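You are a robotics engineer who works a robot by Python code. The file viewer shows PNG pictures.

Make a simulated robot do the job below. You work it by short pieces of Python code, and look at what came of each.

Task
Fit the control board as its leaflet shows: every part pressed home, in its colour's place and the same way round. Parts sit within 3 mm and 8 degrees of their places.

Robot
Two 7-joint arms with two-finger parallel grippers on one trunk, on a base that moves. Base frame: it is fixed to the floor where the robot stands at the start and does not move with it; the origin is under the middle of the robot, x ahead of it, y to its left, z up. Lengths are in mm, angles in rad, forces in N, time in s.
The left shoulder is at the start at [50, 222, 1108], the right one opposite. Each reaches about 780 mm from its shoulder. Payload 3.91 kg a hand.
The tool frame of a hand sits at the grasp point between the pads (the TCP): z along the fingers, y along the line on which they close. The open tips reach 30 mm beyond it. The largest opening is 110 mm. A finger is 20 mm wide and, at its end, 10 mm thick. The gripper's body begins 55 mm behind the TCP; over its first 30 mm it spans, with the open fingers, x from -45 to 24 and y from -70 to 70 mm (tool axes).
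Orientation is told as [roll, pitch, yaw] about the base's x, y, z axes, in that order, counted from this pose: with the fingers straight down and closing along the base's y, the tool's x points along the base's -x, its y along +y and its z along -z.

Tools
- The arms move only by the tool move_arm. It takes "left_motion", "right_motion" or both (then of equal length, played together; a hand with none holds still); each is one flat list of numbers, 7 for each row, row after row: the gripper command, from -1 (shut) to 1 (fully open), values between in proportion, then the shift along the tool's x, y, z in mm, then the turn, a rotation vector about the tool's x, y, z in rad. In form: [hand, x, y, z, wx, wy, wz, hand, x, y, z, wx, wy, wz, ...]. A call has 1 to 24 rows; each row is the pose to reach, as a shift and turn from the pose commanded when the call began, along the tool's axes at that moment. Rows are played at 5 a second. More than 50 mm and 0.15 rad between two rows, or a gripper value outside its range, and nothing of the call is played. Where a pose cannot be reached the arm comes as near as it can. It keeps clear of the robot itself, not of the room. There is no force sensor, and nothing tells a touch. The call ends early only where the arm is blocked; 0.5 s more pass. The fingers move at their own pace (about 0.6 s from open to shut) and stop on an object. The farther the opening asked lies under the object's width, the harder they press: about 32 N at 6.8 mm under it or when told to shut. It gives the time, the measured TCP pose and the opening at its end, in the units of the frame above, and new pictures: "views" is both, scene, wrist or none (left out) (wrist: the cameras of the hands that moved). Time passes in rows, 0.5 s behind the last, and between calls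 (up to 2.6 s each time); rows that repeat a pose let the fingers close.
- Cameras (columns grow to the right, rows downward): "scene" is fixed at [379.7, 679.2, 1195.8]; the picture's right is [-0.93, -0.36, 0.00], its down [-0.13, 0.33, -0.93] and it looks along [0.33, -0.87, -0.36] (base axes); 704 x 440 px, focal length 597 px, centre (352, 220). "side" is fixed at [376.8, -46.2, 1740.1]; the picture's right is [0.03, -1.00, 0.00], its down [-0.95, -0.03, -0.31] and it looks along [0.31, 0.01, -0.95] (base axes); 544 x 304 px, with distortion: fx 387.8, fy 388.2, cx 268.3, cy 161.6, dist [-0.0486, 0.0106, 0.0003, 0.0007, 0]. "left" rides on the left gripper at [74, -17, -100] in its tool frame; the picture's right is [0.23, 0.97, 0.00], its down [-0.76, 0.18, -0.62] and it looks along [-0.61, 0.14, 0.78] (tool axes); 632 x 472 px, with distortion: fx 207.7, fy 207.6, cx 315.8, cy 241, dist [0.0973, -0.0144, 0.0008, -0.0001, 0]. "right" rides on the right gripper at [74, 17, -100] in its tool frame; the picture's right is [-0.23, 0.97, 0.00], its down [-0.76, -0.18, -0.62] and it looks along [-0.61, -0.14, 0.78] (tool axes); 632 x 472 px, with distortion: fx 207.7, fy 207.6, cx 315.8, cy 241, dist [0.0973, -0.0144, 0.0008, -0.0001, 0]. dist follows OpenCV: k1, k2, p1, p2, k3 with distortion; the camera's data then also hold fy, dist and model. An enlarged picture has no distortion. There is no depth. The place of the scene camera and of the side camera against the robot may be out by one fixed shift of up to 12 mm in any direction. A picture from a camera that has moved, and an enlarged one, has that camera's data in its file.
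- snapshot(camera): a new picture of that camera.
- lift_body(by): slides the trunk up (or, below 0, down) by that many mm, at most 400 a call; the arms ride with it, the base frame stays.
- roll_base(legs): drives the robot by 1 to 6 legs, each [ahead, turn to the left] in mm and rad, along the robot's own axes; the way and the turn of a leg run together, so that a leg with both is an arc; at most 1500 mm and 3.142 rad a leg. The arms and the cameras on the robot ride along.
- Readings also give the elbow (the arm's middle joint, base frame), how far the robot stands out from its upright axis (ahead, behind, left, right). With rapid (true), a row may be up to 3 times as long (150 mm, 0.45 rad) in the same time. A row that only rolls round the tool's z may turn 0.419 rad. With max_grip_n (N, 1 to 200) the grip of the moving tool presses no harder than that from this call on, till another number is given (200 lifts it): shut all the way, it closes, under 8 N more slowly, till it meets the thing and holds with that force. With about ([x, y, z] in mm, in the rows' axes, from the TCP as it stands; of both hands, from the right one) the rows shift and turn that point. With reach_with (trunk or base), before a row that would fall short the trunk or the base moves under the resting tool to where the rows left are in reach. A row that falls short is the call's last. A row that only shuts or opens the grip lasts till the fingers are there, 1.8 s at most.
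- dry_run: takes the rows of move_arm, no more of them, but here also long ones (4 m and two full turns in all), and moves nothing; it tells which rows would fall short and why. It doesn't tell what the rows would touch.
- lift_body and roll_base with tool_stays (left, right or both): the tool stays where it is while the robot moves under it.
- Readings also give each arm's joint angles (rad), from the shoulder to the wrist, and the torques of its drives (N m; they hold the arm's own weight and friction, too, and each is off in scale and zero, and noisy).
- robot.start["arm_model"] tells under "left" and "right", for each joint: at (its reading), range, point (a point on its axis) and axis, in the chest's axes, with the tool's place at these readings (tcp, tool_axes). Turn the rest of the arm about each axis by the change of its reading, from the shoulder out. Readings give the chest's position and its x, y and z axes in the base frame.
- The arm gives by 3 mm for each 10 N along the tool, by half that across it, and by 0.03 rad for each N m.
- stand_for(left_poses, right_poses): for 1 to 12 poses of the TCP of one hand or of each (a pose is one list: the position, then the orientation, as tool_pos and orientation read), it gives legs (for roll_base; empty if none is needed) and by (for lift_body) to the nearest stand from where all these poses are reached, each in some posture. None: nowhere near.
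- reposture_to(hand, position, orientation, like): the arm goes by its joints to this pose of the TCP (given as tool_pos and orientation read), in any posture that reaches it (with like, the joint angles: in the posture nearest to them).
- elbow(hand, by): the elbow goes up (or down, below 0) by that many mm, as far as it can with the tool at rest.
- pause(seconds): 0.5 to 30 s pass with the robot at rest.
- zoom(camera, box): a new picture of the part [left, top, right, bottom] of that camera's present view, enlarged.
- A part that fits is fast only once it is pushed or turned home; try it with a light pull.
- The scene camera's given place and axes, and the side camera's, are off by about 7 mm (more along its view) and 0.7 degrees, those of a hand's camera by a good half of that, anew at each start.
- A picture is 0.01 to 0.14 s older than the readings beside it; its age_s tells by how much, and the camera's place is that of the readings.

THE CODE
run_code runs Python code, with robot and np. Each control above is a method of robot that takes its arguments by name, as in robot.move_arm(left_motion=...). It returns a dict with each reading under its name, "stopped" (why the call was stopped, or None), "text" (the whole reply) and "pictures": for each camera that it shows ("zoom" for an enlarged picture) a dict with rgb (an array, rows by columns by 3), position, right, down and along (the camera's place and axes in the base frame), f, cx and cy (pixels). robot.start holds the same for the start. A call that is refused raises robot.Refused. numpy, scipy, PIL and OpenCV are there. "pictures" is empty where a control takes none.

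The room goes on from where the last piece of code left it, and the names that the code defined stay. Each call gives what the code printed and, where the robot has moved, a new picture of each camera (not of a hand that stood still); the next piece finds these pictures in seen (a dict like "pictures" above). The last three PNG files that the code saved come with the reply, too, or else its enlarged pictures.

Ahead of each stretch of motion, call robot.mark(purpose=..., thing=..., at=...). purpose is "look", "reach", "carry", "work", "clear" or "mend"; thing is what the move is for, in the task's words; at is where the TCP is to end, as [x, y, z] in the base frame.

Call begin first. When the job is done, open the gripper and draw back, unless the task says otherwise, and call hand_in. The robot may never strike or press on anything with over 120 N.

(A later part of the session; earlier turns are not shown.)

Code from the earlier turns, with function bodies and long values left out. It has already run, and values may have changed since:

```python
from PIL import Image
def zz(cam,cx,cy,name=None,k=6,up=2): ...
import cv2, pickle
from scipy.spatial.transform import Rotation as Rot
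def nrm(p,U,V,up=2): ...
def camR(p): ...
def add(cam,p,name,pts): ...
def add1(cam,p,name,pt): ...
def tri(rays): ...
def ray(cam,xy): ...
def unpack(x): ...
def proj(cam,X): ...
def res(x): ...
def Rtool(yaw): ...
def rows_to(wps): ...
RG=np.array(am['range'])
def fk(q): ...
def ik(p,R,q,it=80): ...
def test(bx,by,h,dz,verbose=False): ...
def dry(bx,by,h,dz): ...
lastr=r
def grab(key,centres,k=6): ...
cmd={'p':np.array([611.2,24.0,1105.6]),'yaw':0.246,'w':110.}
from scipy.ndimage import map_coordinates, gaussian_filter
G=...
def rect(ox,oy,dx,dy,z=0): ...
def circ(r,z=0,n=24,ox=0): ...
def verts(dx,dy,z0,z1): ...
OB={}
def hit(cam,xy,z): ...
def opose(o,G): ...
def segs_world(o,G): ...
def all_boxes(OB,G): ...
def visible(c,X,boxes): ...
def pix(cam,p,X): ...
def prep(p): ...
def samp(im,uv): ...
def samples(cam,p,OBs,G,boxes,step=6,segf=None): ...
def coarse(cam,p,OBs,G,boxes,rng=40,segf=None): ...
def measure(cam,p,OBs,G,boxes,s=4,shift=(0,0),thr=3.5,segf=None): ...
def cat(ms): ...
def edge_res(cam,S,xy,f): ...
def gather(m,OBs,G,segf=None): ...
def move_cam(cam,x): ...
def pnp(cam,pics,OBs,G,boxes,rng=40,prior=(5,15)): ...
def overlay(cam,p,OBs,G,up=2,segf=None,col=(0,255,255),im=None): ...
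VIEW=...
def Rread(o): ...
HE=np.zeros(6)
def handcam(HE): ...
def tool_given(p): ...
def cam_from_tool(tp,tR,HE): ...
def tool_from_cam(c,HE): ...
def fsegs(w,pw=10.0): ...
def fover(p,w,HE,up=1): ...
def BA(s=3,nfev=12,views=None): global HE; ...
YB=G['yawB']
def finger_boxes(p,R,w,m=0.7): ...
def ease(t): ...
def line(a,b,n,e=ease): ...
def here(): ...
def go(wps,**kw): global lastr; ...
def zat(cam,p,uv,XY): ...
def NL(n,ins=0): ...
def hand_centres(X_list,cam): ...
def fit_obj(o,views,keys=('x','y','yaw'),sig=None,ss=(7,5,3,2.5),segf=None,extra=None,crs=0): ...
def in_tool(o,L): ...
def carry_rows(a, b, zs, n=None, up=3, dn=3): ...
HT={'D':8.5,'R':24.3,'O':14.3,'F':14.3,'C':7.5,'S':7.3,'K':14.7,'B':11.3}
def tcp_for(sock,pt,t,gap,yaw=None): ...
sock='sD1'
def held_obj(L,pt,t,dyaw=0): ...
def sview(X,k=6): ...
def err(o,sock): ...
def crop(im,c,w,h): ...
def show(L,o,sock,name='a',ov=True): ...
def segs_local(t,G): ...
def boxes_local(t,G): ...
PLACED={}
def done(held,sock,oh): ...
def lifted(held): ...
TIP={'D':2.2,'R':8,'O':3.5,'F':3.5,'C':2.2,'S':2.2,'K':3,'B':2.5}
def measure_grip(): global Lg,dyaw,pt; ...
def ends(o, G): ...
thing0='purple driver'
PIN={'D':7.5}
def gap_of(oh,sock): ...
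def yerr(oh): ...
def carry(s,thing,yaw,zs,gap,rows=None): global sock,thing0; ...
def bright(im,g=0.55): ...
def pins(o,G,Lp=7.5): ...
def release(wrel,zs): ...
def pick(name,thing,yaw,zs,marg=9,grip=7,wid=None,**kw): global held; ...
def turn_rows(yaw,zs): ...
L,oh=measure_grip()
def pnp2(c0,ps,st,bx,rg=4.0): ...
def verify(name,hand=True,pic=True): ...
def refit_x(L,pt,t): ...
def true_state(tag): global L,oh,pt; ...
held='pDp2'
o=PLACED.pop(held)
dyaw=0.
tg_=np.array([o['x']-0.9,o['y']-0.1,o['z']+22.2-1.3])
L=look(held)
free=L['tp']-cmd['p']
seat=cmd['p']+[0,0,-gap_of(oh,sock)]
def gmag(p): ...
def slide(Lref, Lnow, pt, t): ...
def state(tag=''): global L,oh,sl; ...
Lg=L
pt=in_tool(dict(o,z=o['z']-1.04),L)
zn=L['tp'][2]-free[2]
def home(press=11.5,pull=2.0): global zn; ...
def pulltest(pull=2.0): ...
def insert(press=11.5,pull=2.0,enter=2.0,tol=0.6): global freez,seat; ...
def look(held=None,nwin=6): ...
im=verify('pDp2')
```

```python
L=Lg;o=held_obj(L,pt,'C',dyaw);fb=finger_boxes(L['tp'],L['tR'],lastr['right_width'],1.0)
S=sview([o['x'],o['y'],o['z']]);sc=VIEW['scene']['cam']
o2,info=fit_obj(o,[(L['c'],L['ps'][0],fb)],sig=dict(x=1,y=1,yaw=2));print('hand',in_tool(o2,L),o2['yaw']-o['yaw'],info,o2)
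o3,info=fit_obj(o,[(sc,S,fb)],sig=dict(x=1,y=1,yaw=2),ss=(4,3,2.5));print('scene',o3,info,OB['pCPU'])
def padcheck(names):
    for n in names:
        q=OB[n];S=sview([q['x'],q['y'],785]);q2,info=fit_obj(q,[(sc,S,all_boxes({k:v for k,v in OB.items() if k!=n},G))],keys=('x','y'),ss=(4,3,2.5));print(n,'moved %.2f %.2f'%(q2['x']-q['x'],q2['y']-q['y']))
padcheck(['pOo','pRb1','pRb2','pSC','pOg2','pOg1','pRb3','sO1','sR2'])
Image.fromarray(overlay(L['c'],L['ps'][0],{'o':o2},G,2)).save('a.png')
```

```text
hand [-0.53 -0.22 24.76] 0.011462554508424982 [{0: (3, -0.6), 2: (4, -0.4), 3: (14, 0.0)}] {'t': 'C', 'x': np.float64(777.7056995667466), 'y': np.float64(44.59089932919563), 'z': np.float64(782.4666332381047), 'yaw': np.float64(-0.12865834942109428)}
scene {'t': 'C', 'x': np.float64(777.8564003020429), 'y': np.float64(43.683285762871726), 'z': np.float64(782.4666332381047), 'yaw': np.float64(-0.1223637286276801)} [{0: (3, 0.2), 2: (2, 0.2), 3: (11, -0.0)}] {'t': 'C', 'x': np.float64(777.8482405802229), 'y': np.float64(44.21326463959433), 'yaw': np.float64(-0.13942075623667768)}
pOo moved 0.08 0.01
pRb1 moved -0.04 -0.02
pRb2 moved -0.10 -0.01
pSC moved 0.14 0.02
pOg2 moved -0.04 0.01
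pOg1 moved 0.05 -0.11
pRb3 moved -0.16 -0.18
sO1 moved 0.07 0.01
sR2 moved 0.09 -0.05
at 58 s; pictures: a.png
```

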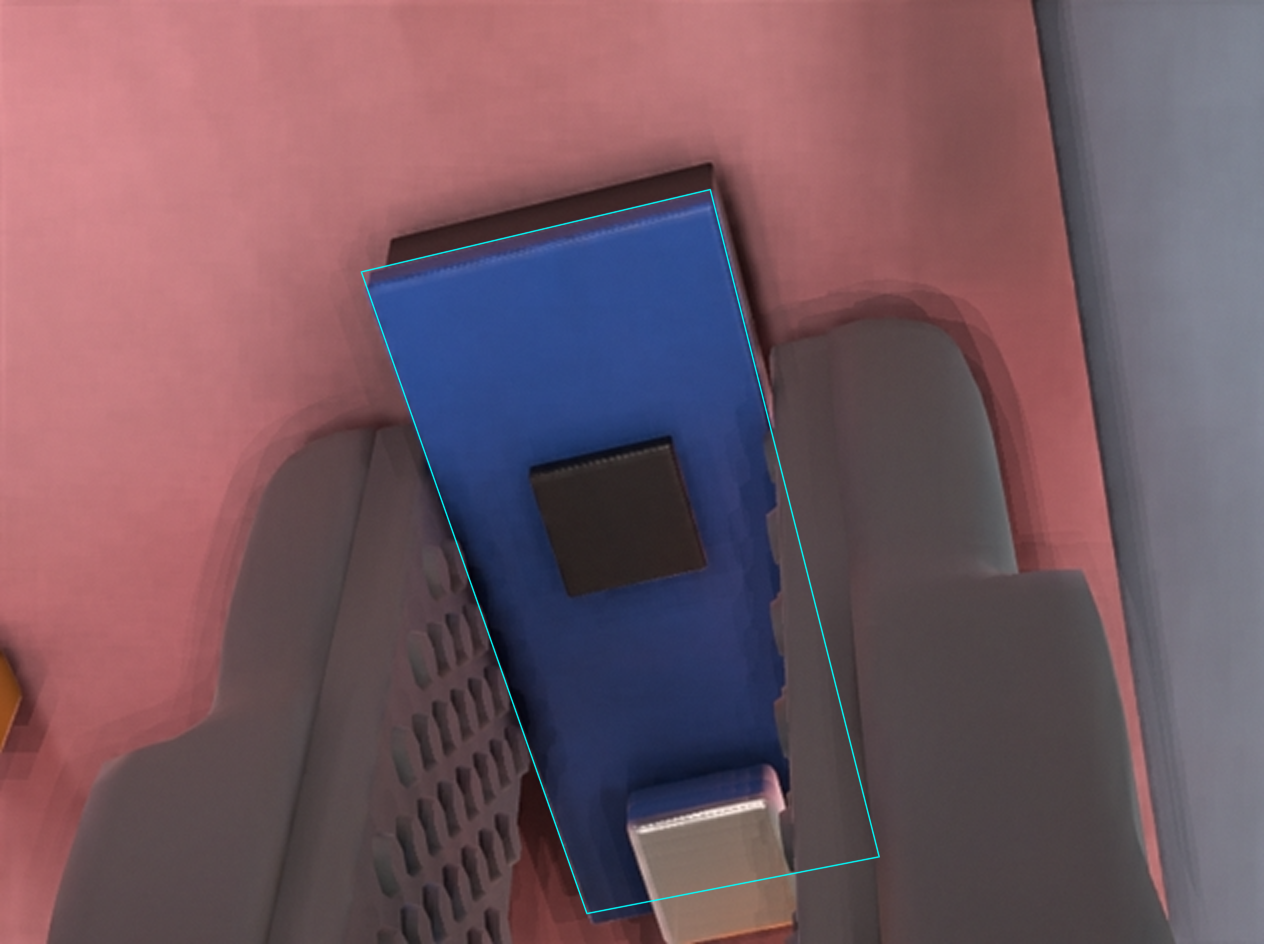

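```python
q=np.array([L['tR'].T@(hit(L['c'],nrm(L['ps'][0],*uv),G['zC'])-L['tp']) for uv in [(368,289),(714,205),(592,923)]]);print(q)
pt=np.array([(q[:2,0].mean()+q[2,0])/2,-0.1,24.76]);print(pt)
PIN['C']=7.5
carry('sCPU','CPU',YB-np.pi/2,860,11)
Image.fromarray(overlay(L['c'],L['ps'][0],{'o':oh,'s':OB[sock]},G,2)).save('b.png')
```

```text
[[ 20.31  -9.69  24.68]
 [ 20.66   8.83  24.7 ]
 [-23.44  -9.11  24.82]]
[-1.48 -0.1  24.76]
t=61.0 cmd [ 628.82 -243.23  833.08] read-cmd [19.98 38.03 26.52] mrad [-2.    3.    7.88] w 17.5 stop stopped in row 14 (right hand): the arm was blocked; the commanded pose is now the measured one
time_s: 61.0
left_tool_pos: [567.0, 309.0, 1170.4]
left_orientation: [-0.002, -0.001, 0.249]
left_width: 109.8
left_joint angles: [1.796, 0.862, -1.223, 2.0, 1.944, -1.967, 1.241]
left_joint torques: [8.31, -0.95, 4.63, -0.96, 0.01, -0.1, 0.09]
left_elbow: [407.0, 519.2, 1242.2]
right_tool_pos: [648.8, -205.2, 859.6]
right_orientation: [-0.002, 0.003, -1.702]
right_width: 17.5
right_joint angles: [1.012, 1.389, -1.503, 2.161, -1.934, 1.23, -0.36]
right_joint torques: [6.44, 5.98, 4.05, 2.15, 0.07, -0.02, -0.03]
right_elbow: [507.1, -437.7, 1150.9]
right joints allow a turn about the tool's z of: [3.316, -2.618]
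trunk travel left (down, up): [-431.0, 51.0]
robot x, y, heading: [270.5, 32.4, 0.244]
stands out: [399.0, 293.0, 504.0, 574.0]
chest position: [269.6, 34.3, 1188.4]
chest axes: [[0.9697, 0.2443, -0.0003], [-0.2443, 0.9697, -0.0007], [0.0001, 0.0008, 1.0]]
stopped in row 14 (right hand): the arm was blocked; the commanded pose is now the measured one
Traceback (most recent call last):
  File "code49", line 5, in <module>
    carry('sCPU','CPU',YB-np.pi/2,860,11)
    ~~~~~^^^^^^^^^^^^^^^^^^^^^^^^^^^^^^^^
  File "code30", line 17, in carry
    go(w);state('hover');show(L,oh,sock)
    ~~^^^
  File "code20", line 23, in go
    if r['stopped']: print(r['text']); raise RuntimeError('stopped')
                                       ^^^^^^^^^^^^^^^^^^^^^^^^^^^^^
RuntimeError: stopped
at 61 s; pictures: scene, right, side
```

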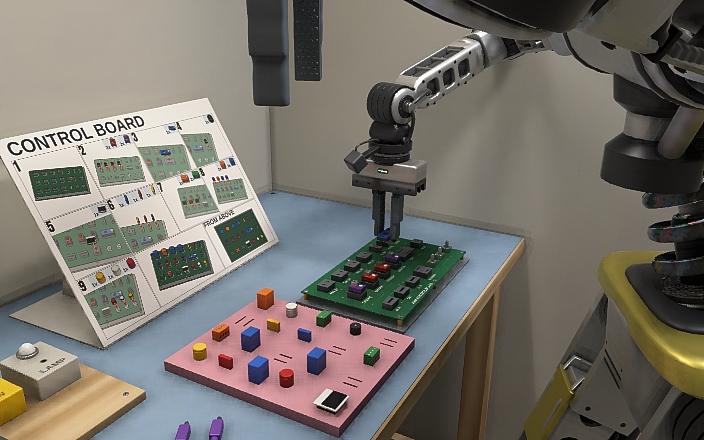

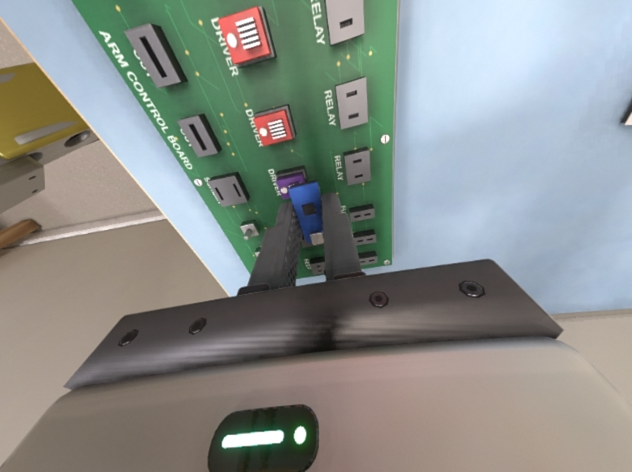

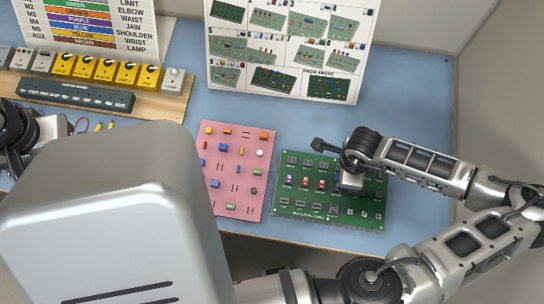

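```python
W1=robot.zoom(camera='side',box=[380,0,544,304])['pictures']['zoom'];W2=robot.zoom(camera='scene',box=[240,120,640,440])['pictures']['zoom']
W3=robot.zoom(camera='right',box=[0,130,320,370])['pictures']['zoom']
for n,p in zip('abc',(W1,W2,W3)): Image.fromarray(p['rgb']).resize((p['rgb'].shape[1]*2,p['rgb'].shape[0]*2)).save(n+'.png')
print(lastr['right_elbow'])
```

```text
[507.1, -437.7, 1150.9]
at 61 s; pictures: a.png, b.png, c.png
```

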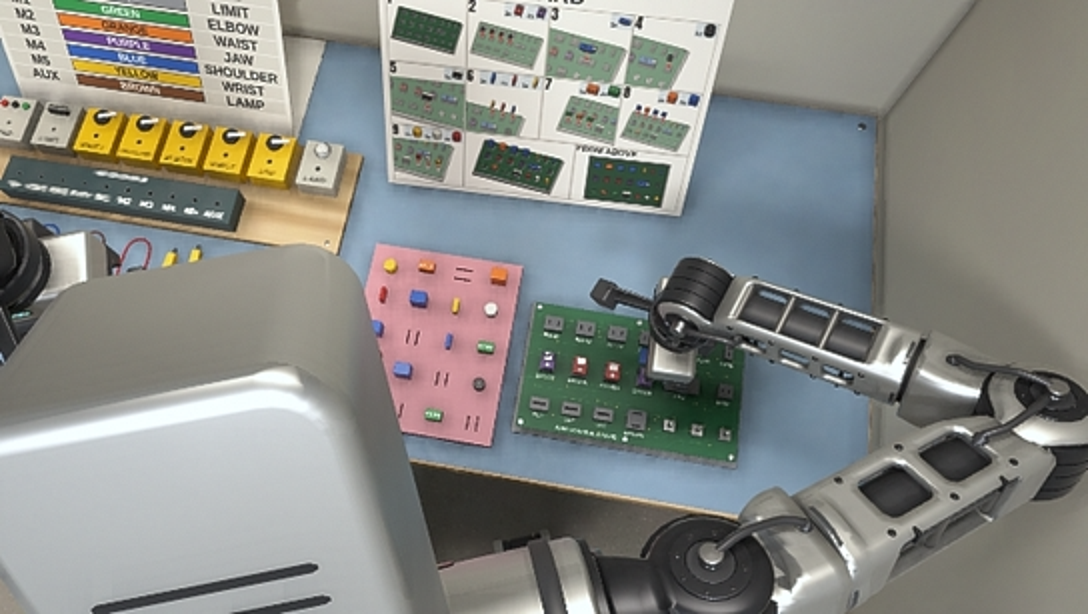

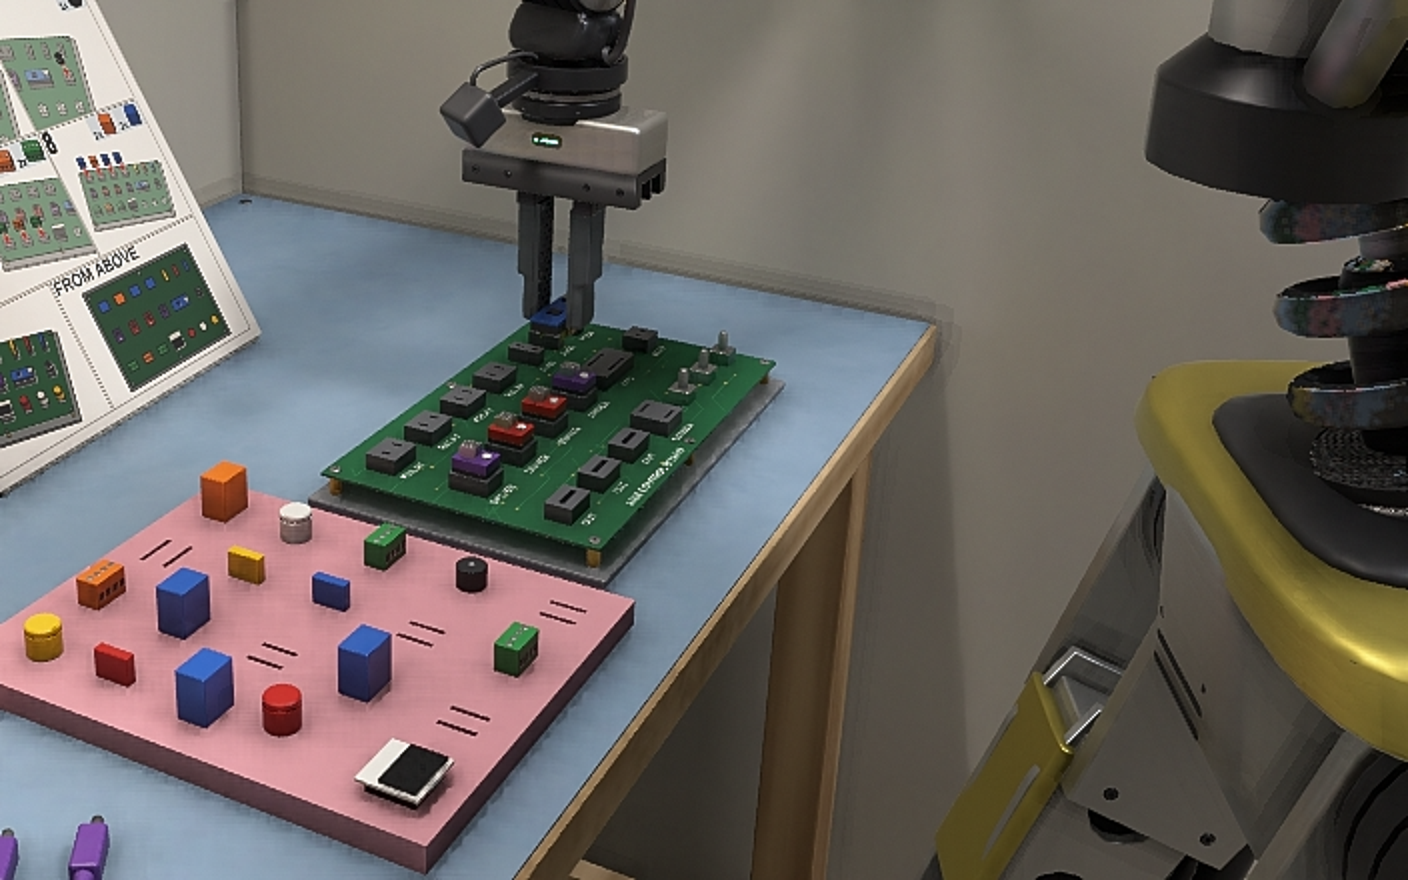

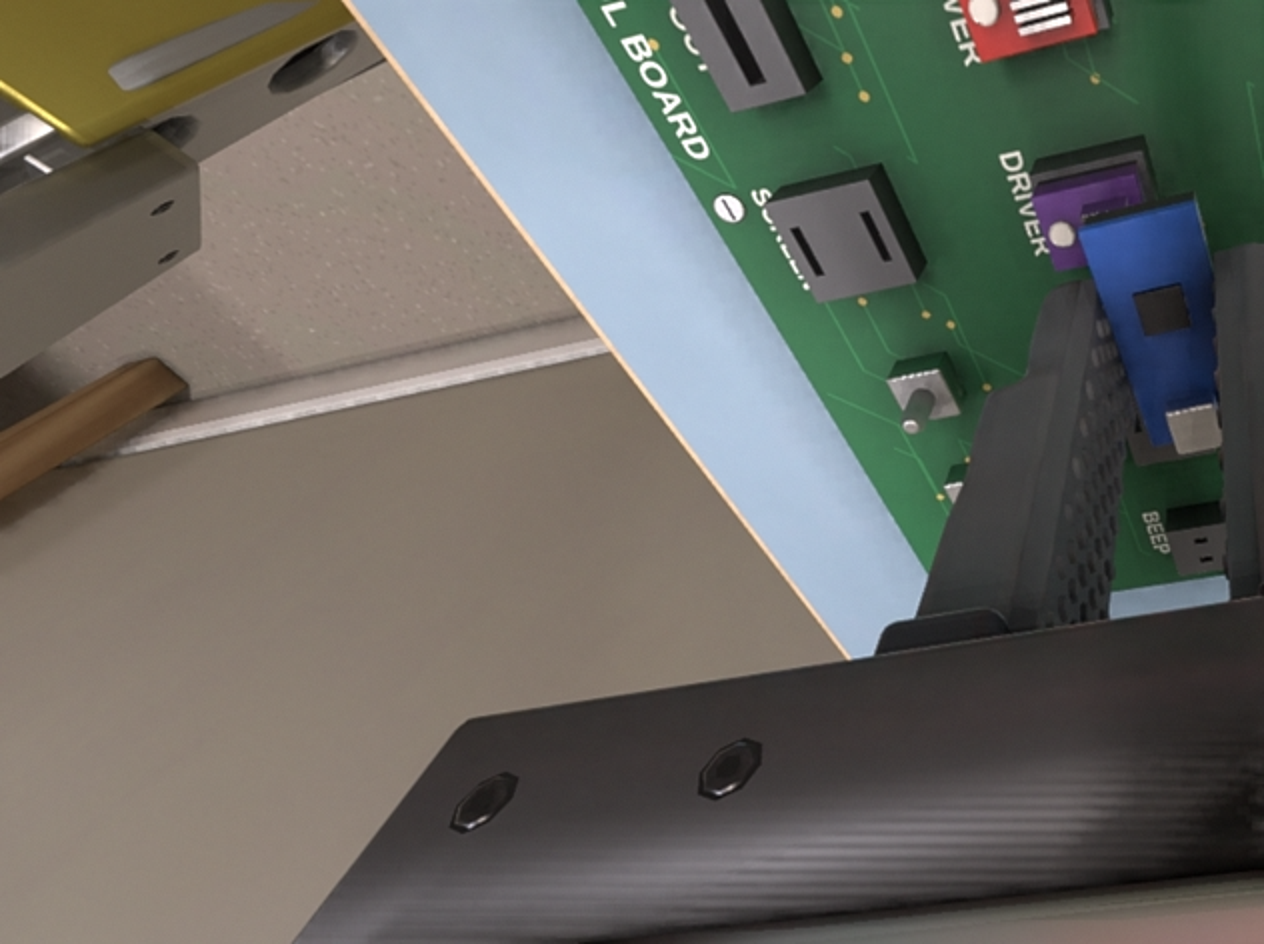

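```python
sc=VIEW['scene']['cam'];sd=VIEW['side']['cam']
X,e=tri([ray(sc,nrm(W2,241,194)),ray(sd,nrm(W1,879,113))]);print('far corner',X,e)
Xn=hit(sc,nrm(W2,936,326),X[2]);print('near corner',Xn, hit(sd,nrm(W1,868,450),X[2]))
wn=np.array([-np.sin(YB),np.cos(YB),0]);wd0=wn@Xn;print(wn@X,wd0)
def wall(p): return wn@np.array(p)-wd0
print('elbow now',wall(lastr['right_elbow']),lastr['stands out'])
ch=np.array(lastr['chest position']);Rb=Rot.from_euler('z',0.2445).as_matrix()
qn=np.array(lastr['right_joint angles']);print(Rb@fk(qn)[2][3]+ch,Rb@fk(qn)[0]+ch)
def swivels(p,yaw,ch,Rb,q0):
    # walk the elbow circle both ways from the present posture
    tp=Rb.T@(np.array(p)-ch);tR=Rb.T@Rtool(yaw);q,e,m,el=ik(tp,tR,q0,60);out=[]
    for sg in (1,-1):
        qq=q.copy();prev=None
        for k in range(30):
            x,Rx,pts,axs=fk(qq);J=np.vstack([np.cross(axs,x-pts).T/300,axs.T]);n=np.linalg.svd(J)[2][-1]
            n=n*sg*np.sign(np.cross(axs[:3],pts[3]-pts[:3]).T@n[:3])[2] if prev is None else n*np.sign(n@prev)
            prev=n;qq=qq+0.15*n
            for _ in range(3):
                x,Rx,pts,axs=fk(qq);J=np.vstack([np.cross(axs,x-pts).T/300,axs.T]);qq+=np.linalg.pinv(J)@np.r_[(tp-x)/300,Rot.from_matrix(tR@Rx.T).as_rotvec()]
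            mm=np.minimum(qq-RG[:,0],RG[:,1]-qq).min()
            if mm<0.03: break
            out.append((Rb@fk(qq)[2][3]+ch,mm,qq.copy()))
    return sorted(out,key=lambda a:a[0][2])
for nm,p,y in [('CPU',(628,-244,825),YB-np.pi/2),('F3',(674,-308,825),YB),('K3',(564,-296,825),YB)]:
    print(nm,[(int(a[0][2]),int(wall(a[0])),round(a[1],2)) for a in swivels(p,y,ch,Rb,qn)[::3]])
```

```text
far corner [1057.87 -563.59  757.48] [np.float64(2.6042030989406113), np.float64(2.604203098940836)]
near corner [ 442.79 -474.06  757.48] [ 555.26 -487.7   757.48]
-411.4954243365525 -408.09290319826584
elbow now 44.91977791051539 [399.0, 293.0, 504.0, 574.0]
[ 503.01 -434.42 1150.62] [ 647.22 -205.48  858.44]
CPU [(920, 161, np.float64(0.04)), (959, 102, np.float64(0.19)), (1013, 56, np.float64(0.38)), (1075, 31, np.float64(0.38)), (1119, 27, np.float64(0.38)), (1138, 28, np.float64(0.38)), (1149, 30, np.float64(0.38)), (1156, 32, np.float64(0.38)), (1165, 35, np.float64(0.38)), (1173, 38, np.float64(0.38)), (1185, 43, np.float64(0.06))]
F3 [(929, 152, np.float64(0.06)), (969, 96, np.float64(0.23)), (1024, 52, np.float64(0.43)), (1087, 28, np.float64(0.57)), (1134, 24, np.float64(0.62)), (1151, 26, np.float64(0.62)), (1159, 27, np.float64(0.62)), (1164, 28, np.float64(0.62)), (1170, 29, np.float64(0.62)), (1174, 31, np.float64(0.49)), (1181, 33, np.float64(0.16))]
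K3 [(1160, 0, np.float64(0.1)), (1182, 2, np.float64(0.26)), (1196, 5, np.float64(0.26)), (1209, 11, np.float64(0.26)), (1219, 15, np.float64(0.26)), (1232, 23, np.float64(0.26)), (1249, 37, np.float64(0.26)), (1273, 68, np.float64(0.26)), (1290, 106, np.float64(0.26)), (1296, 135, np.float64(0.25))]
at 61 s; pictures: none, as the robot has not moved
```

```python
cmd['p']=np.array([648.8,-205.2,859.6]);cmd['yaw']=-1.702
rest=[((628,-244,860),YB-np.pi/2),((628,-244,823),YB-np.pi/2),((623,16,807),YB),((620,-300,823),YB),((594,171,807),YB),((580,-185,823),YB),((742,150,808),YB),((674,-308,824),YB),((580,72,808),YB),((597,-62,824),YB),((771,-5,813),YB),((688,-205,829),YB),((784,143,808),YB),((564,-296,824),YB),((564,-296,870),YB)]
b0=np.array([270.,34,0]);h0=0.2445
for bx_,by_,h,dz in [(318,176,0.1,30),(300,175,0.15,30),(300,175,0.0,30),(295,160,0.245,30),(305,190,0.2,30)]:
    Rn=Rot.from_euler('z',h).as_matrix();Ro=Rot.from_euler('z',h0).as_matrix();on=np.array([bx_,by_,dz])
    wps=[(Ro@(Rn.T@(np.array(p)-on))+b0,y-h+h0,0) for p,y in rest]
    txt=[robot.dry_run(right_motion=rows_to(w))['text'][:200] for w in (wps[:8],wps[8:])]
    chn=np.array([bx_,by_,1188+dz]);o_=[]
    for p,y in rest:
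        s=swivels(p,y,chn,Rn,qn);o_.append((int(min(wall(a[0]) for a in s)),round(float(max(a[1] for a in s)),2)) if s else None)
    print((bx_,by_,h,dz),txt,'\n   ',o_)
```

```text
(318, 176, 0.1, 30) ['every row is in reach', 'every row is in reach'] 
    [(128, 0.54), (136, 0.62), (233, 0.41), (129, 0.3), (371, 0.59), (133, 0.37), (386, 0.74), (139, 0.19), (272, 0.35), (171, 0.27), (276, 0.8), (152, 0.6), (400, 0.74), (124, 0.47), (124, 0.32)]
(300, 175, 0.15, 30) ['every row is in reach', 'every row is in reach'] 
    [(131, 0.57), (138, 0.65), (235, 0.43), (132, 0.27), (371, 0.6), (136, 0.39), (388, 0.76), (143, 0.17), (272, 0.37), (174, 0.3), (280, 0.82), (156, 0.58), (403, 0.78), (126, 0.4), (126, 0.29)]
(300, 175, 0.0, 30) ['every row is in reach', 'every row is in reach'] 
    [(124, 0.64), (130, 0.72), (238, 0.54), (124, 0.28), (371, 0.64), (126, 0.46), (399, 0.62), (140, 0.18), (273, 0.47), (174, 0.39), (292, 0.79), (156, 0.56), (419, 0.56), (114, 0.39), (112, 0.33)]
(295, 160, 0.245, 30) ['every row is in reach', 'every row is in reach'] 
    [(125, 0.51), (130, 0.59), (232, 0.39), (125, 0.33), (371, 0.58), (129, 0.34), (384, 0.77), (138, 0.22), (271, 0.34), (169, 0.25), (272, 0.83), (148, 0.64), (396, 0.8), (122, 0.58), (123, 0.36)]
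(305, 190, 0.2, 30) ['every row is in reach', 'every row is in reach'] 
    [(149, 0.57), (153, 0.65), (238, 0.38), (150, 0.18), (371, 0.51), (151, 0.39), (386, 0.76), (163, 0.1), (273, 0.3), (181, 0.26), (281, 0.83), (169, 0.54), (399, 0.79), (147, 0.26), (148, 0.18)]
at 61 s; pictures: scene, side
```

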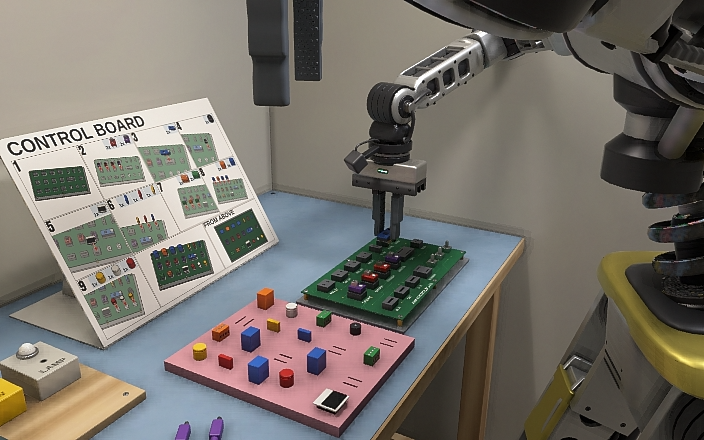

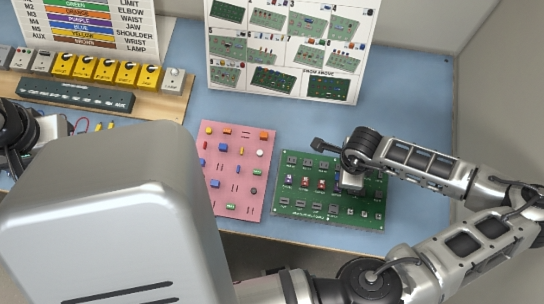

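```python
robot.mark(purpose='mend',thing='CPU (new stand, so that the elbow clears the wall)',at=[694,-89,890])
r=robot.lift_body(by=30);print(r['stopped'],r['right_tool_pos'])
r=robot.roll_base(legs=[[0,0.96],[125,0],[0,-0.96]]);lastr=r;print(r['text'])
```

```text
the arm was blocked; the commanded pose is now the measured one [647.7, -205.7, 873.6]
time_s: 69.2
left_tool_pos: [257.9, 519.2, 1183.2]
left_orientation: [0.001, -0.001, 1.187]
left_width: 109.8
left_joint angles: [1.799, 0.857, -1.218, 1.993, 1.948, -1.974, 1.243]
left_joint torques: [8.61, -0.93, 4.6, -1.09, -0.04, -0.09, 0.06]
left_elbow: [-6.8, 516.9, 1253.6]
right_tool_pos: [722.1, 284.4, 872.7]
right_orientation: [0.001, 0.004, -0.765]
right_width: 17.5
right_joint angles: [1.023, 1.393, -1.504, 2.164, -1.927, 1.237, -0.361]
right_joint torques: [6.68, 4.63, 4.53, 2.15, 0.01, 0.05, 0.01]
right_elbow: [821.3, 27.6, 1164.7]
trunk travel left (down, up): [-441.0, 41.0]
robot x, y, heading: [302.4, 117.2, 1.186]
stands out: [399.0, 293.0, 502.0, 574.0]
chest position: [305.0, 118.8, 1199.4]
chest axes: [[0.3734, 0.9277, 0.0], [-0.9277, 0.3734, 0.0], [0.0, 0.0, 1.0]]
stopped in leg 2: the robot was blocked (the scanner: something stands in the base's way); the commanded pose is now the measured one
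at 69 s; pictures: scene, right, left, side
```

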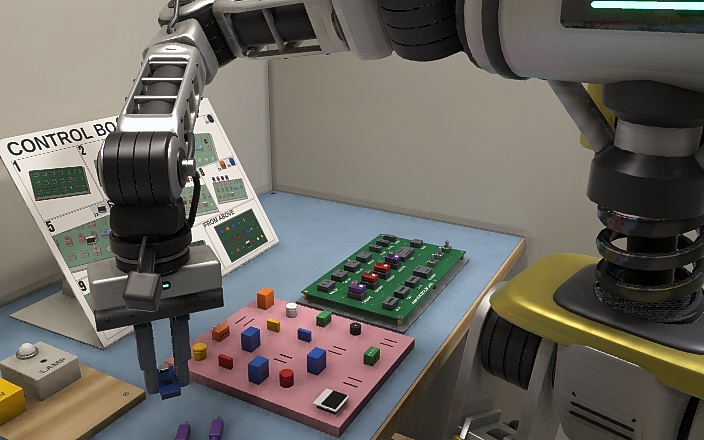

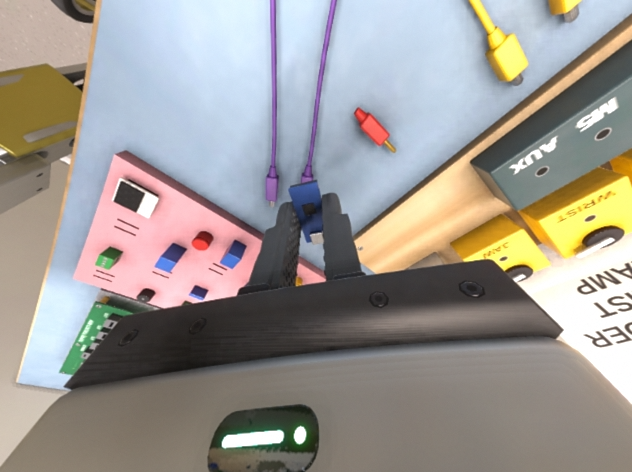

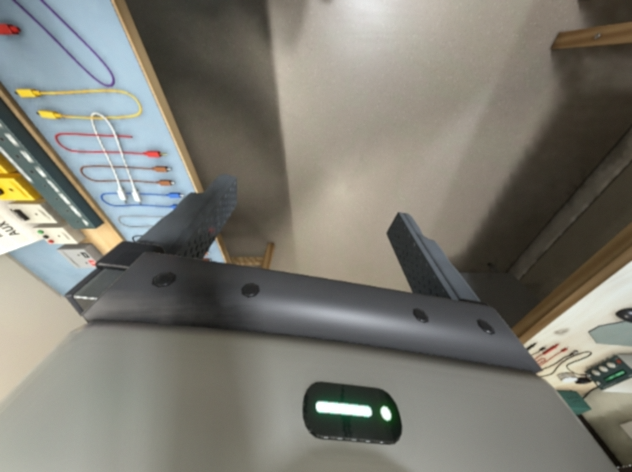

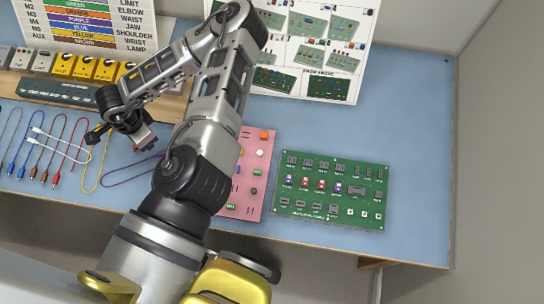

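```python
cmd['p']=np.array(lastr['right_tool_pos']);cmd['yaw']=lastr['right_orientation'][2]
b0=np.array([303.,118,0]);h0=1.187;qn=np.array(lastr['right_joint angles'])
for h,dz in [(0.245,0),(0.33,0),(0.42,0),(0.33,25)]:
    Rn=Rot.from_euler('z',h).as_matrix();Ro=Rot.from_euler('z',h0).as_matrix();on=np.array([303,118,dz])
    wps=[(Ro@(Rn.T@(np.array(p)-on))+b0,y-h+h0,0) for p,y in rest]
    txt=[robot.dry_run(right_motion=rows_to(w))['text'][:200] for w in (wps[:8],wps[8:])]
    chn=np.array([303,118,1200+dz]);o_=[]
    for p,y in rest:
        s=swivels(p,y,chn,Rn,qn);o_.append((int(min(wall(a[0]) for a in s)),round(float(max(a[1] for a in s)),2)) if s else None)
    print((h,dz),txt,'\n   ',o_)
W1=robot.zoom(camera='side',box=[130,190,340,304])['pictures']['zoom'];W2=robot.zoom(camera='scene',box=[380,240,700,440])['pictures']['zoom']
for n,p in zip('ab',(W1,W2)): Image.fromarray(p['rgb']).save(n+'.png')
```

```text
(0.245, 0) ['every row is in reach', 'every row is in reach'] 
    [(85, 0.35), (90, 0.43), (223, 0.37), (84, 0.54), (374, 0.63), (94, 0.21), (378, 0.76), (92, 0.43), (272, 0.35), (150, 0.18), (253, 0.82), (111, 0.54), (387, 0.77), (81, 0.4), (83, 0.3)]
(0.33, 0) ['every row is in reach', 'every row is in reach'] 
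    [(94, 0.33), (97, 0.41), (223, 0.31), (94, 0.52), (376, 0.57), (98, 0.18), (375, 0.77), (100, 0.41), (272, 0.29), (151, 0.14), (250, 0.77), (120, 0.5), (383, 0.8), (93, 0.39), (97, 0.29)]
(0.42, 0) ['every row is in reach', 'every row is in reach'] 
    [(107, 0.31), (108, 0.39), (223, 0.25), (106, 0.52), (377, 0.5), (108, 0.16), (373, 0.78), (111, 0.37), (273, 0.24), (153, 0.09), (248, 0.69), (122, 0.46), (379, 0.81), (108, 0.4), (114, 0.3)]
(0.33, 25) ['every row is in reach', 'every row is in reach'] 
    [(96, 0.38), (102, 0.47), (225, 0.38), (95, 0.58), (372, 0.63), (109, 0.25), (378, 0.76), (103, 0.43), (271, 0.36), (155, 0.21), (255, 0.82), (131, 0.56), (387, 0.79), (93, 0.45), (95, 0.34)]
at 69 s; pictures: scene, side, a.png, b.png
```

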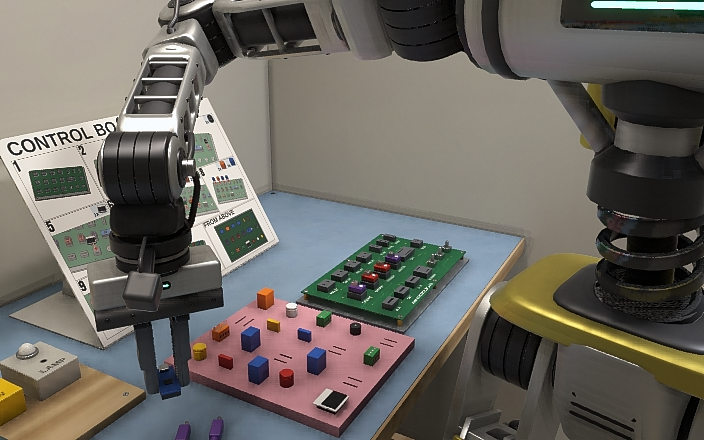

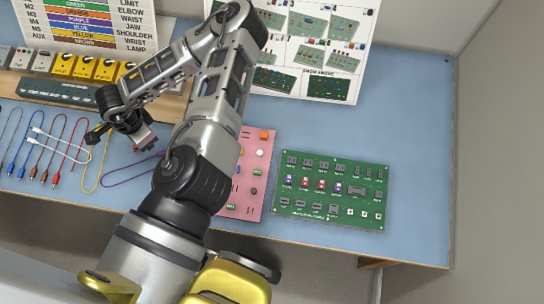

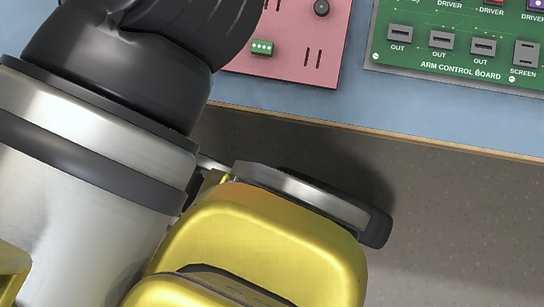

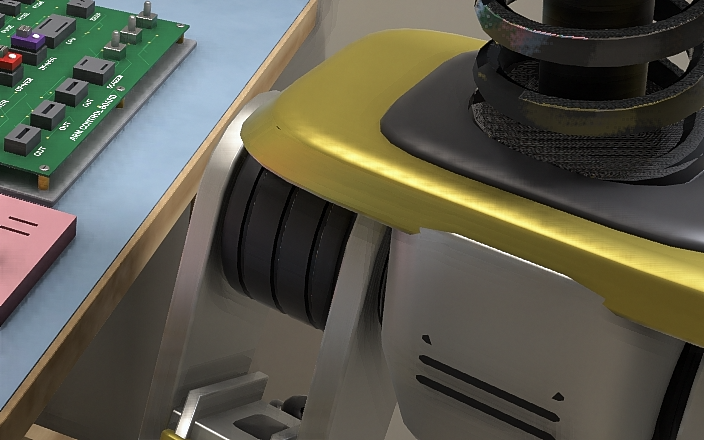

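```python
robot.mark(purpose='mend',thing='CPU (new stand, so that the elbow clears the wall)',at=[705,-78,895])
r=robot.lift_body(by=22);print(r['stopped'],r['right_tool_pos'])
if not r['stopped']:
    r=robot.roll_base(legs=[[0,-0.83]]);print(r['text'])
lastr=r
```

```text
None [721.3, 285.1, 893.4]
time_s: 72.2
left_tool_pos: [261.6, 520.3, 1204.8]
left_orientation: [0.0, 0.0, 1.18]
left_width: 109.8
left_joint angles: [1.798, 0.859, -1.22, 1.995, 1.946, -1.972, 1.243]
left_joint torques: [8.65, -1.18, 4.21, -1.34, -0.09, -0.07, 0.1]
left_elbow: [-2.5, 519.7, 1274.5]
right_tool_pos: [722.9, 281.2, 893.8]
right_orientation: [-0.001, 0.004, -0.774]
right_width: 17.5
right_joint angles: [1.012, 1.391, -1.496, 2.164, -1.929, 1.236, -0.361]
right_joint torques: [7.13, 4.64, 4.39, 1.89, 0.07, 0.03, -0.02]
right_elbow: [819.7, 25.5, 1181.3]
trunk travel left (down, up): [-464.0, 18.0]
robot x, y, heading: [304.1, 117.7, 1.175]
stands out: [399.0, 293.0, 502.0, 574.0]
chest position: [305.2, 118.9, 1221.6]
chest axes: [[0.3824, 0.924, 0.0], [-0.924, 0.3824, 0.0], [0.0, 0.0, 1.0]]
stopped in leg 1: the robot was blocked (the scanner: something stands in the base's way); the commanded pose is now the measured one
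at 72 s; pictures: scene, right, left, side
```

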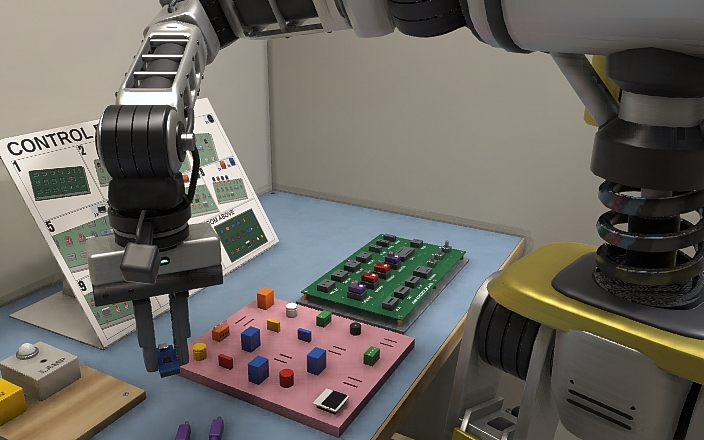

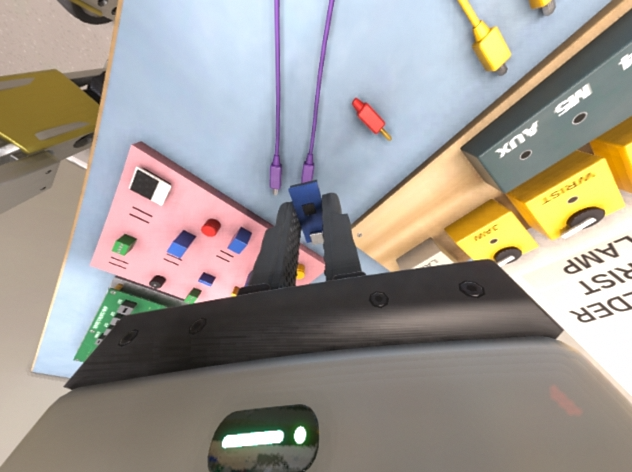

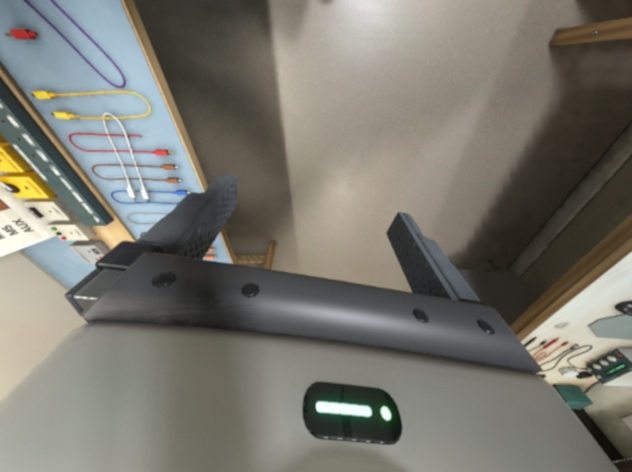

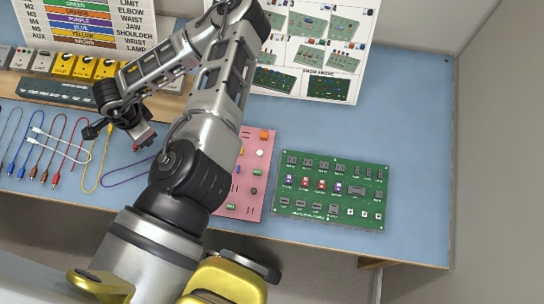

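```python
robot.mark(purpose='mend',thing='CPU (new stand, so that the elbow clears the wall)',at=[655,-85,894])
r=robot.roll_base(legs=[[0,0.62],[62,0],[0,-1.58]]);lastr=r;print(r['text'])
```

```text
time_s: 78.6
left_tool_pos: [606.4, 433.3, 1205.4]
left_orientation: [-0.001, 0.0, 0.182]
left_width: 109.8
left_joint angles: [1.798, 0.857, -1.218, 1.993, 1.946, -1.972, 1.243]
left_joint torques: [8.42, -0.92, 4.83, -0.81, 0.01, -0.14, 0.06]
left_elbow: [459.5, 655.9, 1275.9]
right_tool_pos: [653.3, -84.3, 893.6]
right_orientation: [0.001, 0.005, -1.773]
right_width: 17.5
right_joint angles: [1.009, 1.393, -1.494, 2.164, -1.929, 1.234, -0.363]
right_joint torques: [7.07, 4.3, 4.51, 1.64, 0.05, 0.05, 0.01]
right_elbow: [493.2, -303.8, 1187.0]
trunk travel left (down, up): [-464.0, 18.0]
robot x, y, heading: [291.2, 181.8, 0.181]
stands out: [400.0, 293.0, 502.0, 575.0]
chest position: [290.7, 181.3, 1222.7]
chest axes: [[0.984, 0.1784, 0.0], [-0.1784, 0.984, 0.0002], [0.0, -0.0002, 1.0]]
at 79 s; pictures: scene, right, left, side
```

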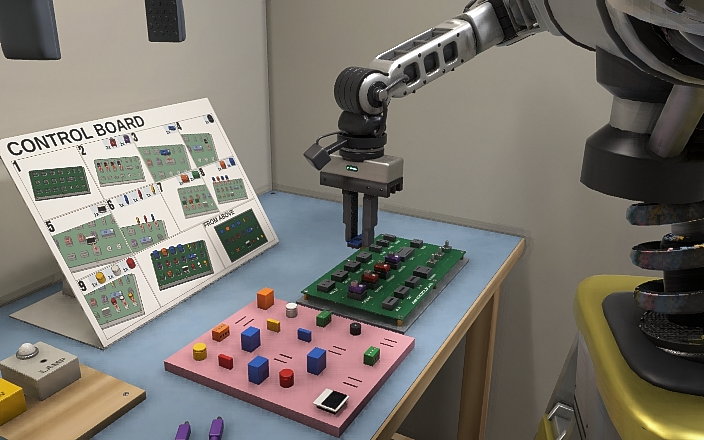

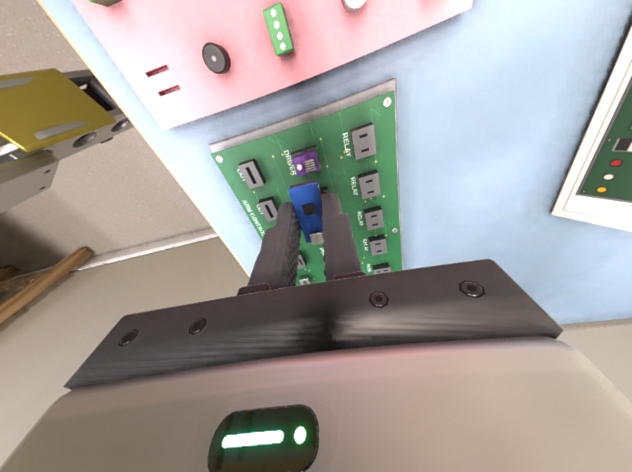

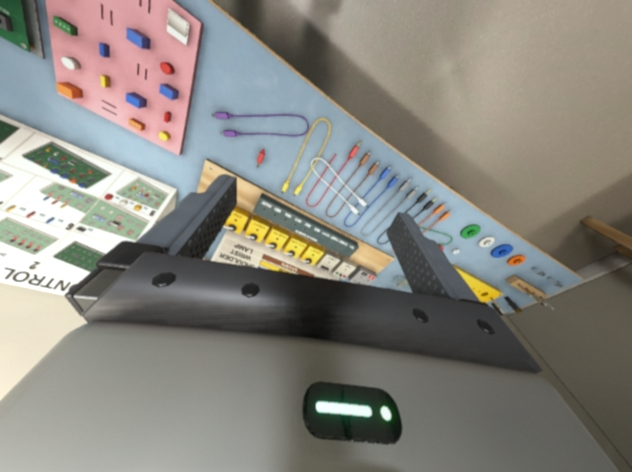

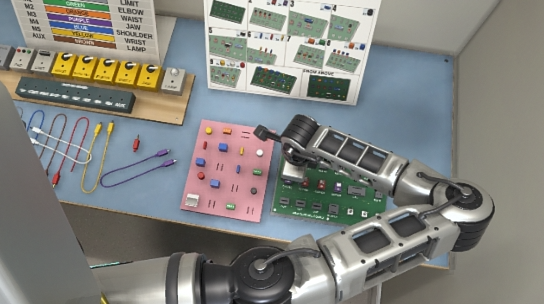

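```python
cmd['p']=np.array(lastr['right_tool_pos']);cmd['yaw']=lastr['right_orientation'][2]
L=look(held);print(slide(Lg,L,pt,'C'))
cmd['p']=L['tp']-[0,0,0.5];cmd['yaw']+=L['rv'][2];cmd['R']=Rot.from_rotvec([L['rv'][0]*0.5+0.0005,L['rv'][1]*0.5+0.0025,0]).as_matrix()@Rtool(cmd['yaw'])
def rows_to(wps):
    R0=cmd.get('R',Rtool(cmd['yaw']));out=[]
    for p,yaw,w in wps:
        d=R0.T@(np.array(p,float)-cmd['p'])
        rv=Rot.from_matrix(R0.T@Rtool(yaw)).as_rotvec() if 'R' in cmd else [0,0,-(yaw-cmd['yaw'])]
        out+=[float(np.clip(w/55-1,-1,1)),*map(float,d),*map(float,rv)]
    return out
_go=go
def go(wps,**kw):
    try: r=_go(wps,**kw)
    finally: cmd.pop('R',None)
    if wall(r['right_elbow'])<110: print('  elbow to wall',wall(r['right_elbow']))
    return r
print(robot.dry_run(right_motion=rows_to([(p,y,0) for p,y in rest[:8]]))['text'],robot.dry_run(right_motion=rows_to([(p,y,0) for p,y in rest[7:]]))['text'])
ch=np.array(lastr['chest position']);Rb=Rot.from_euler('z',0.1795).as_matrix();qn=np.array(lastr['right_joint angles'])
print([int(min(wall(a[0]) for a in swivels(p,y,ch,Rb,qn))) for p,y in rest])
oh=held_obj(L,pt,'C',dyaw)
Image.fromarray(overlay(L['c'],L['ps'][0],{'o':oh},G,2)).save('a.png')
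```

```text
look: n 969 med 0.20 dx [0.88 0.36 0.18] tool-cmd [0.22 0.66 1.17] mrad [ 6. -0.  3.]
(np.float64(-0.04999999999999827), np.float32(0.95486504))
every row is in reach every row is in reach
[140, 148, 239, 141, 371, 145, 391, 153, 273, 179, 286, 165, 406, 135, 134]
at 79 s; pictures: scene, side, a.png
```

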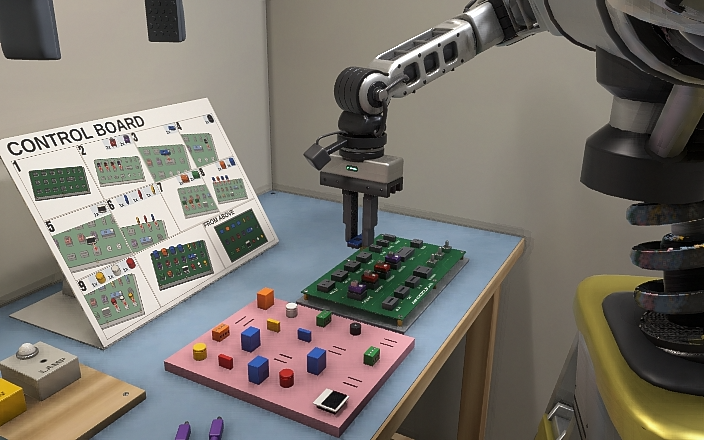

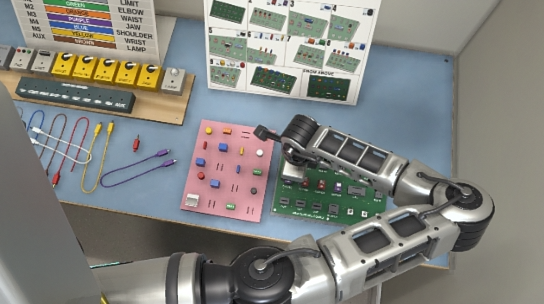

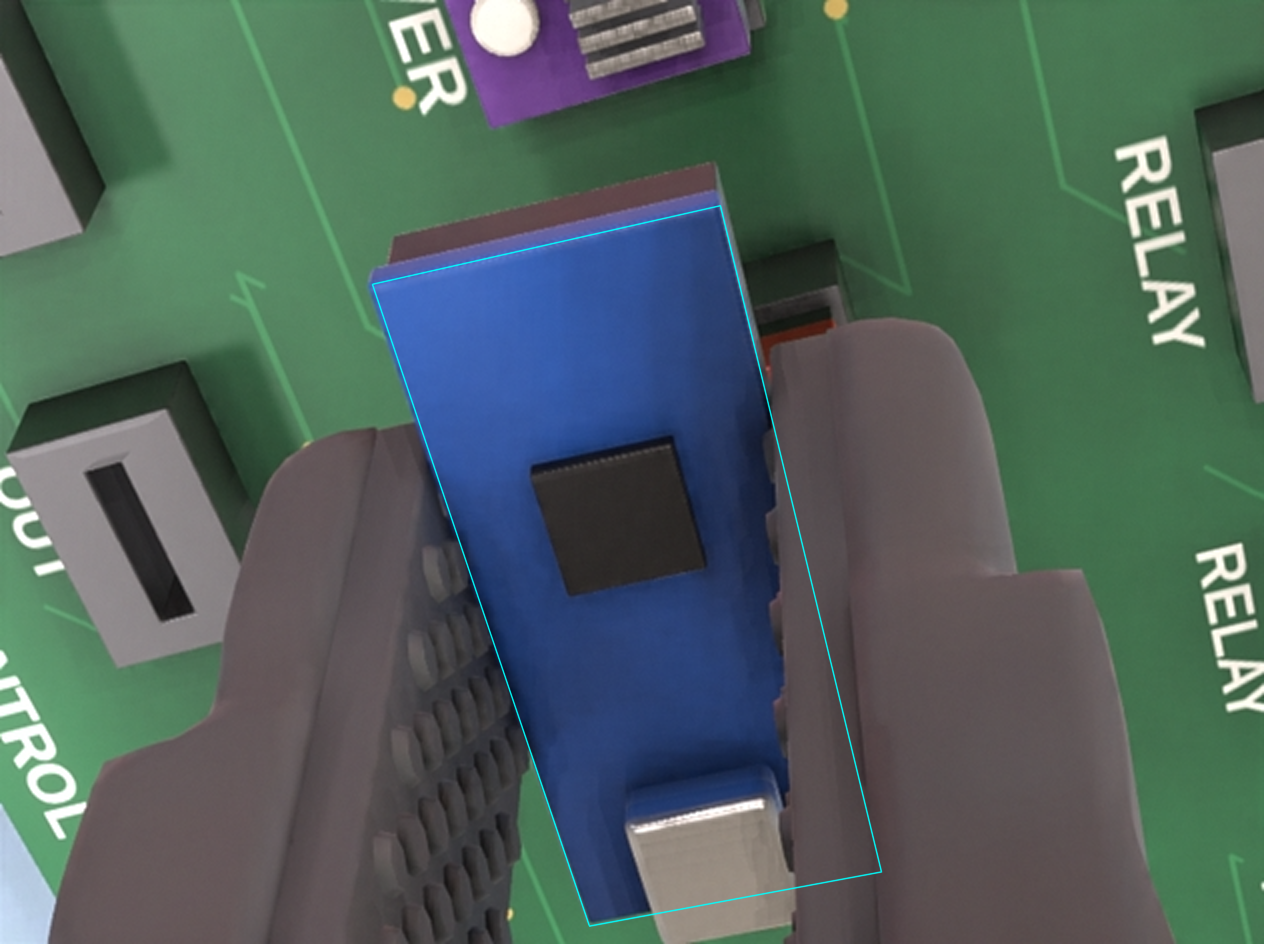

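```python
offB=np.array([0,0,1.0])
def rows_(tgt):
    a=here();w=line(a,(np.r_[tgt[:2],tgt[2]+14],YB-np.pi/2,0),6)
    w=[(np.r_[p[:2],a[0][2]+(tgt[2]+14-a[0][2])*((i+1)/6)**2],y,0) for i,(p,y,_) in enumerate(w)]
    return w+[(tgt+[0,0,4],YB-np.pi/2,0),(tgt,YB-np.pi/2,0)]
def carry(s,thing,yaw,zs,gap,rows=None):
    global sock,thing0
    sock=s;thing0=thing;t=OB[held]['t'];lifted(held)
    tgt=tcp_for(sock,pt,t,gap,yaw)-offB
    robot.mark(purpose='carry',thing=thing,at=list(map(float,tcp_for(sock,pt,t,0,yaw))))
    w=rows(tgt) if rows else carry_rows(here(),(tgt,yaw,cmd['w']),zs,dn=3)
    go(w);state('hover');show(L,oh,sock)
def show(L,o,sock,name='a',ov=True):
    X=np.array([o['x'],o['y'],(o['z']+790.5)/2-2]);S=sview(X);sc=VIEW['scene']['cam'];ob={'o':o}
    if sock: ob['s']=OB[sock]
    if not ov: ob={}
    p=L['ps'][0];big=o['t'] in 'CS'
    a=overlay(L['c'],dict(p,rgb=bright(p['rgb'],0.8)),ob,G,2)
    a=cv2.resize(crop(a,2*pix(L['c'],p,X),900,900),(600,600),interpolation=cv2.INTER_AREA) if big else crop(a,2*pix(L['c'],p,X),600,600)
    b=crop(overlay(sc,dict(S,rgb=bright(S['rgb'],0.65)),ob,G,3),3*pix(sc,S,X),600,600)
    Image.fromarray(np.hstack([a,b])).save(name+'.png');return S
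carry('sCPU','CPU',YB-np.pi/2,860,11,rows=rows_)
```

```text
t=80.6 cmd [ 628.42 -243.13  833.08] read-cmd [ 0.68 -1.27 -0.68] mrad [4.   1.   0.88] w 17.5 stop None
  look: n 726 med 0.31 dx [ 0.8  -0.21  0.26] tool-cmd [0.79 0.03 0.28] mrad [ 3. -1. -6.]
  hover err [0.8 0.1] yaw mrad -6 gap 10.13 slide -0.15 (0.93)
at 81 s; pictures: scene, right, side, a.png
```

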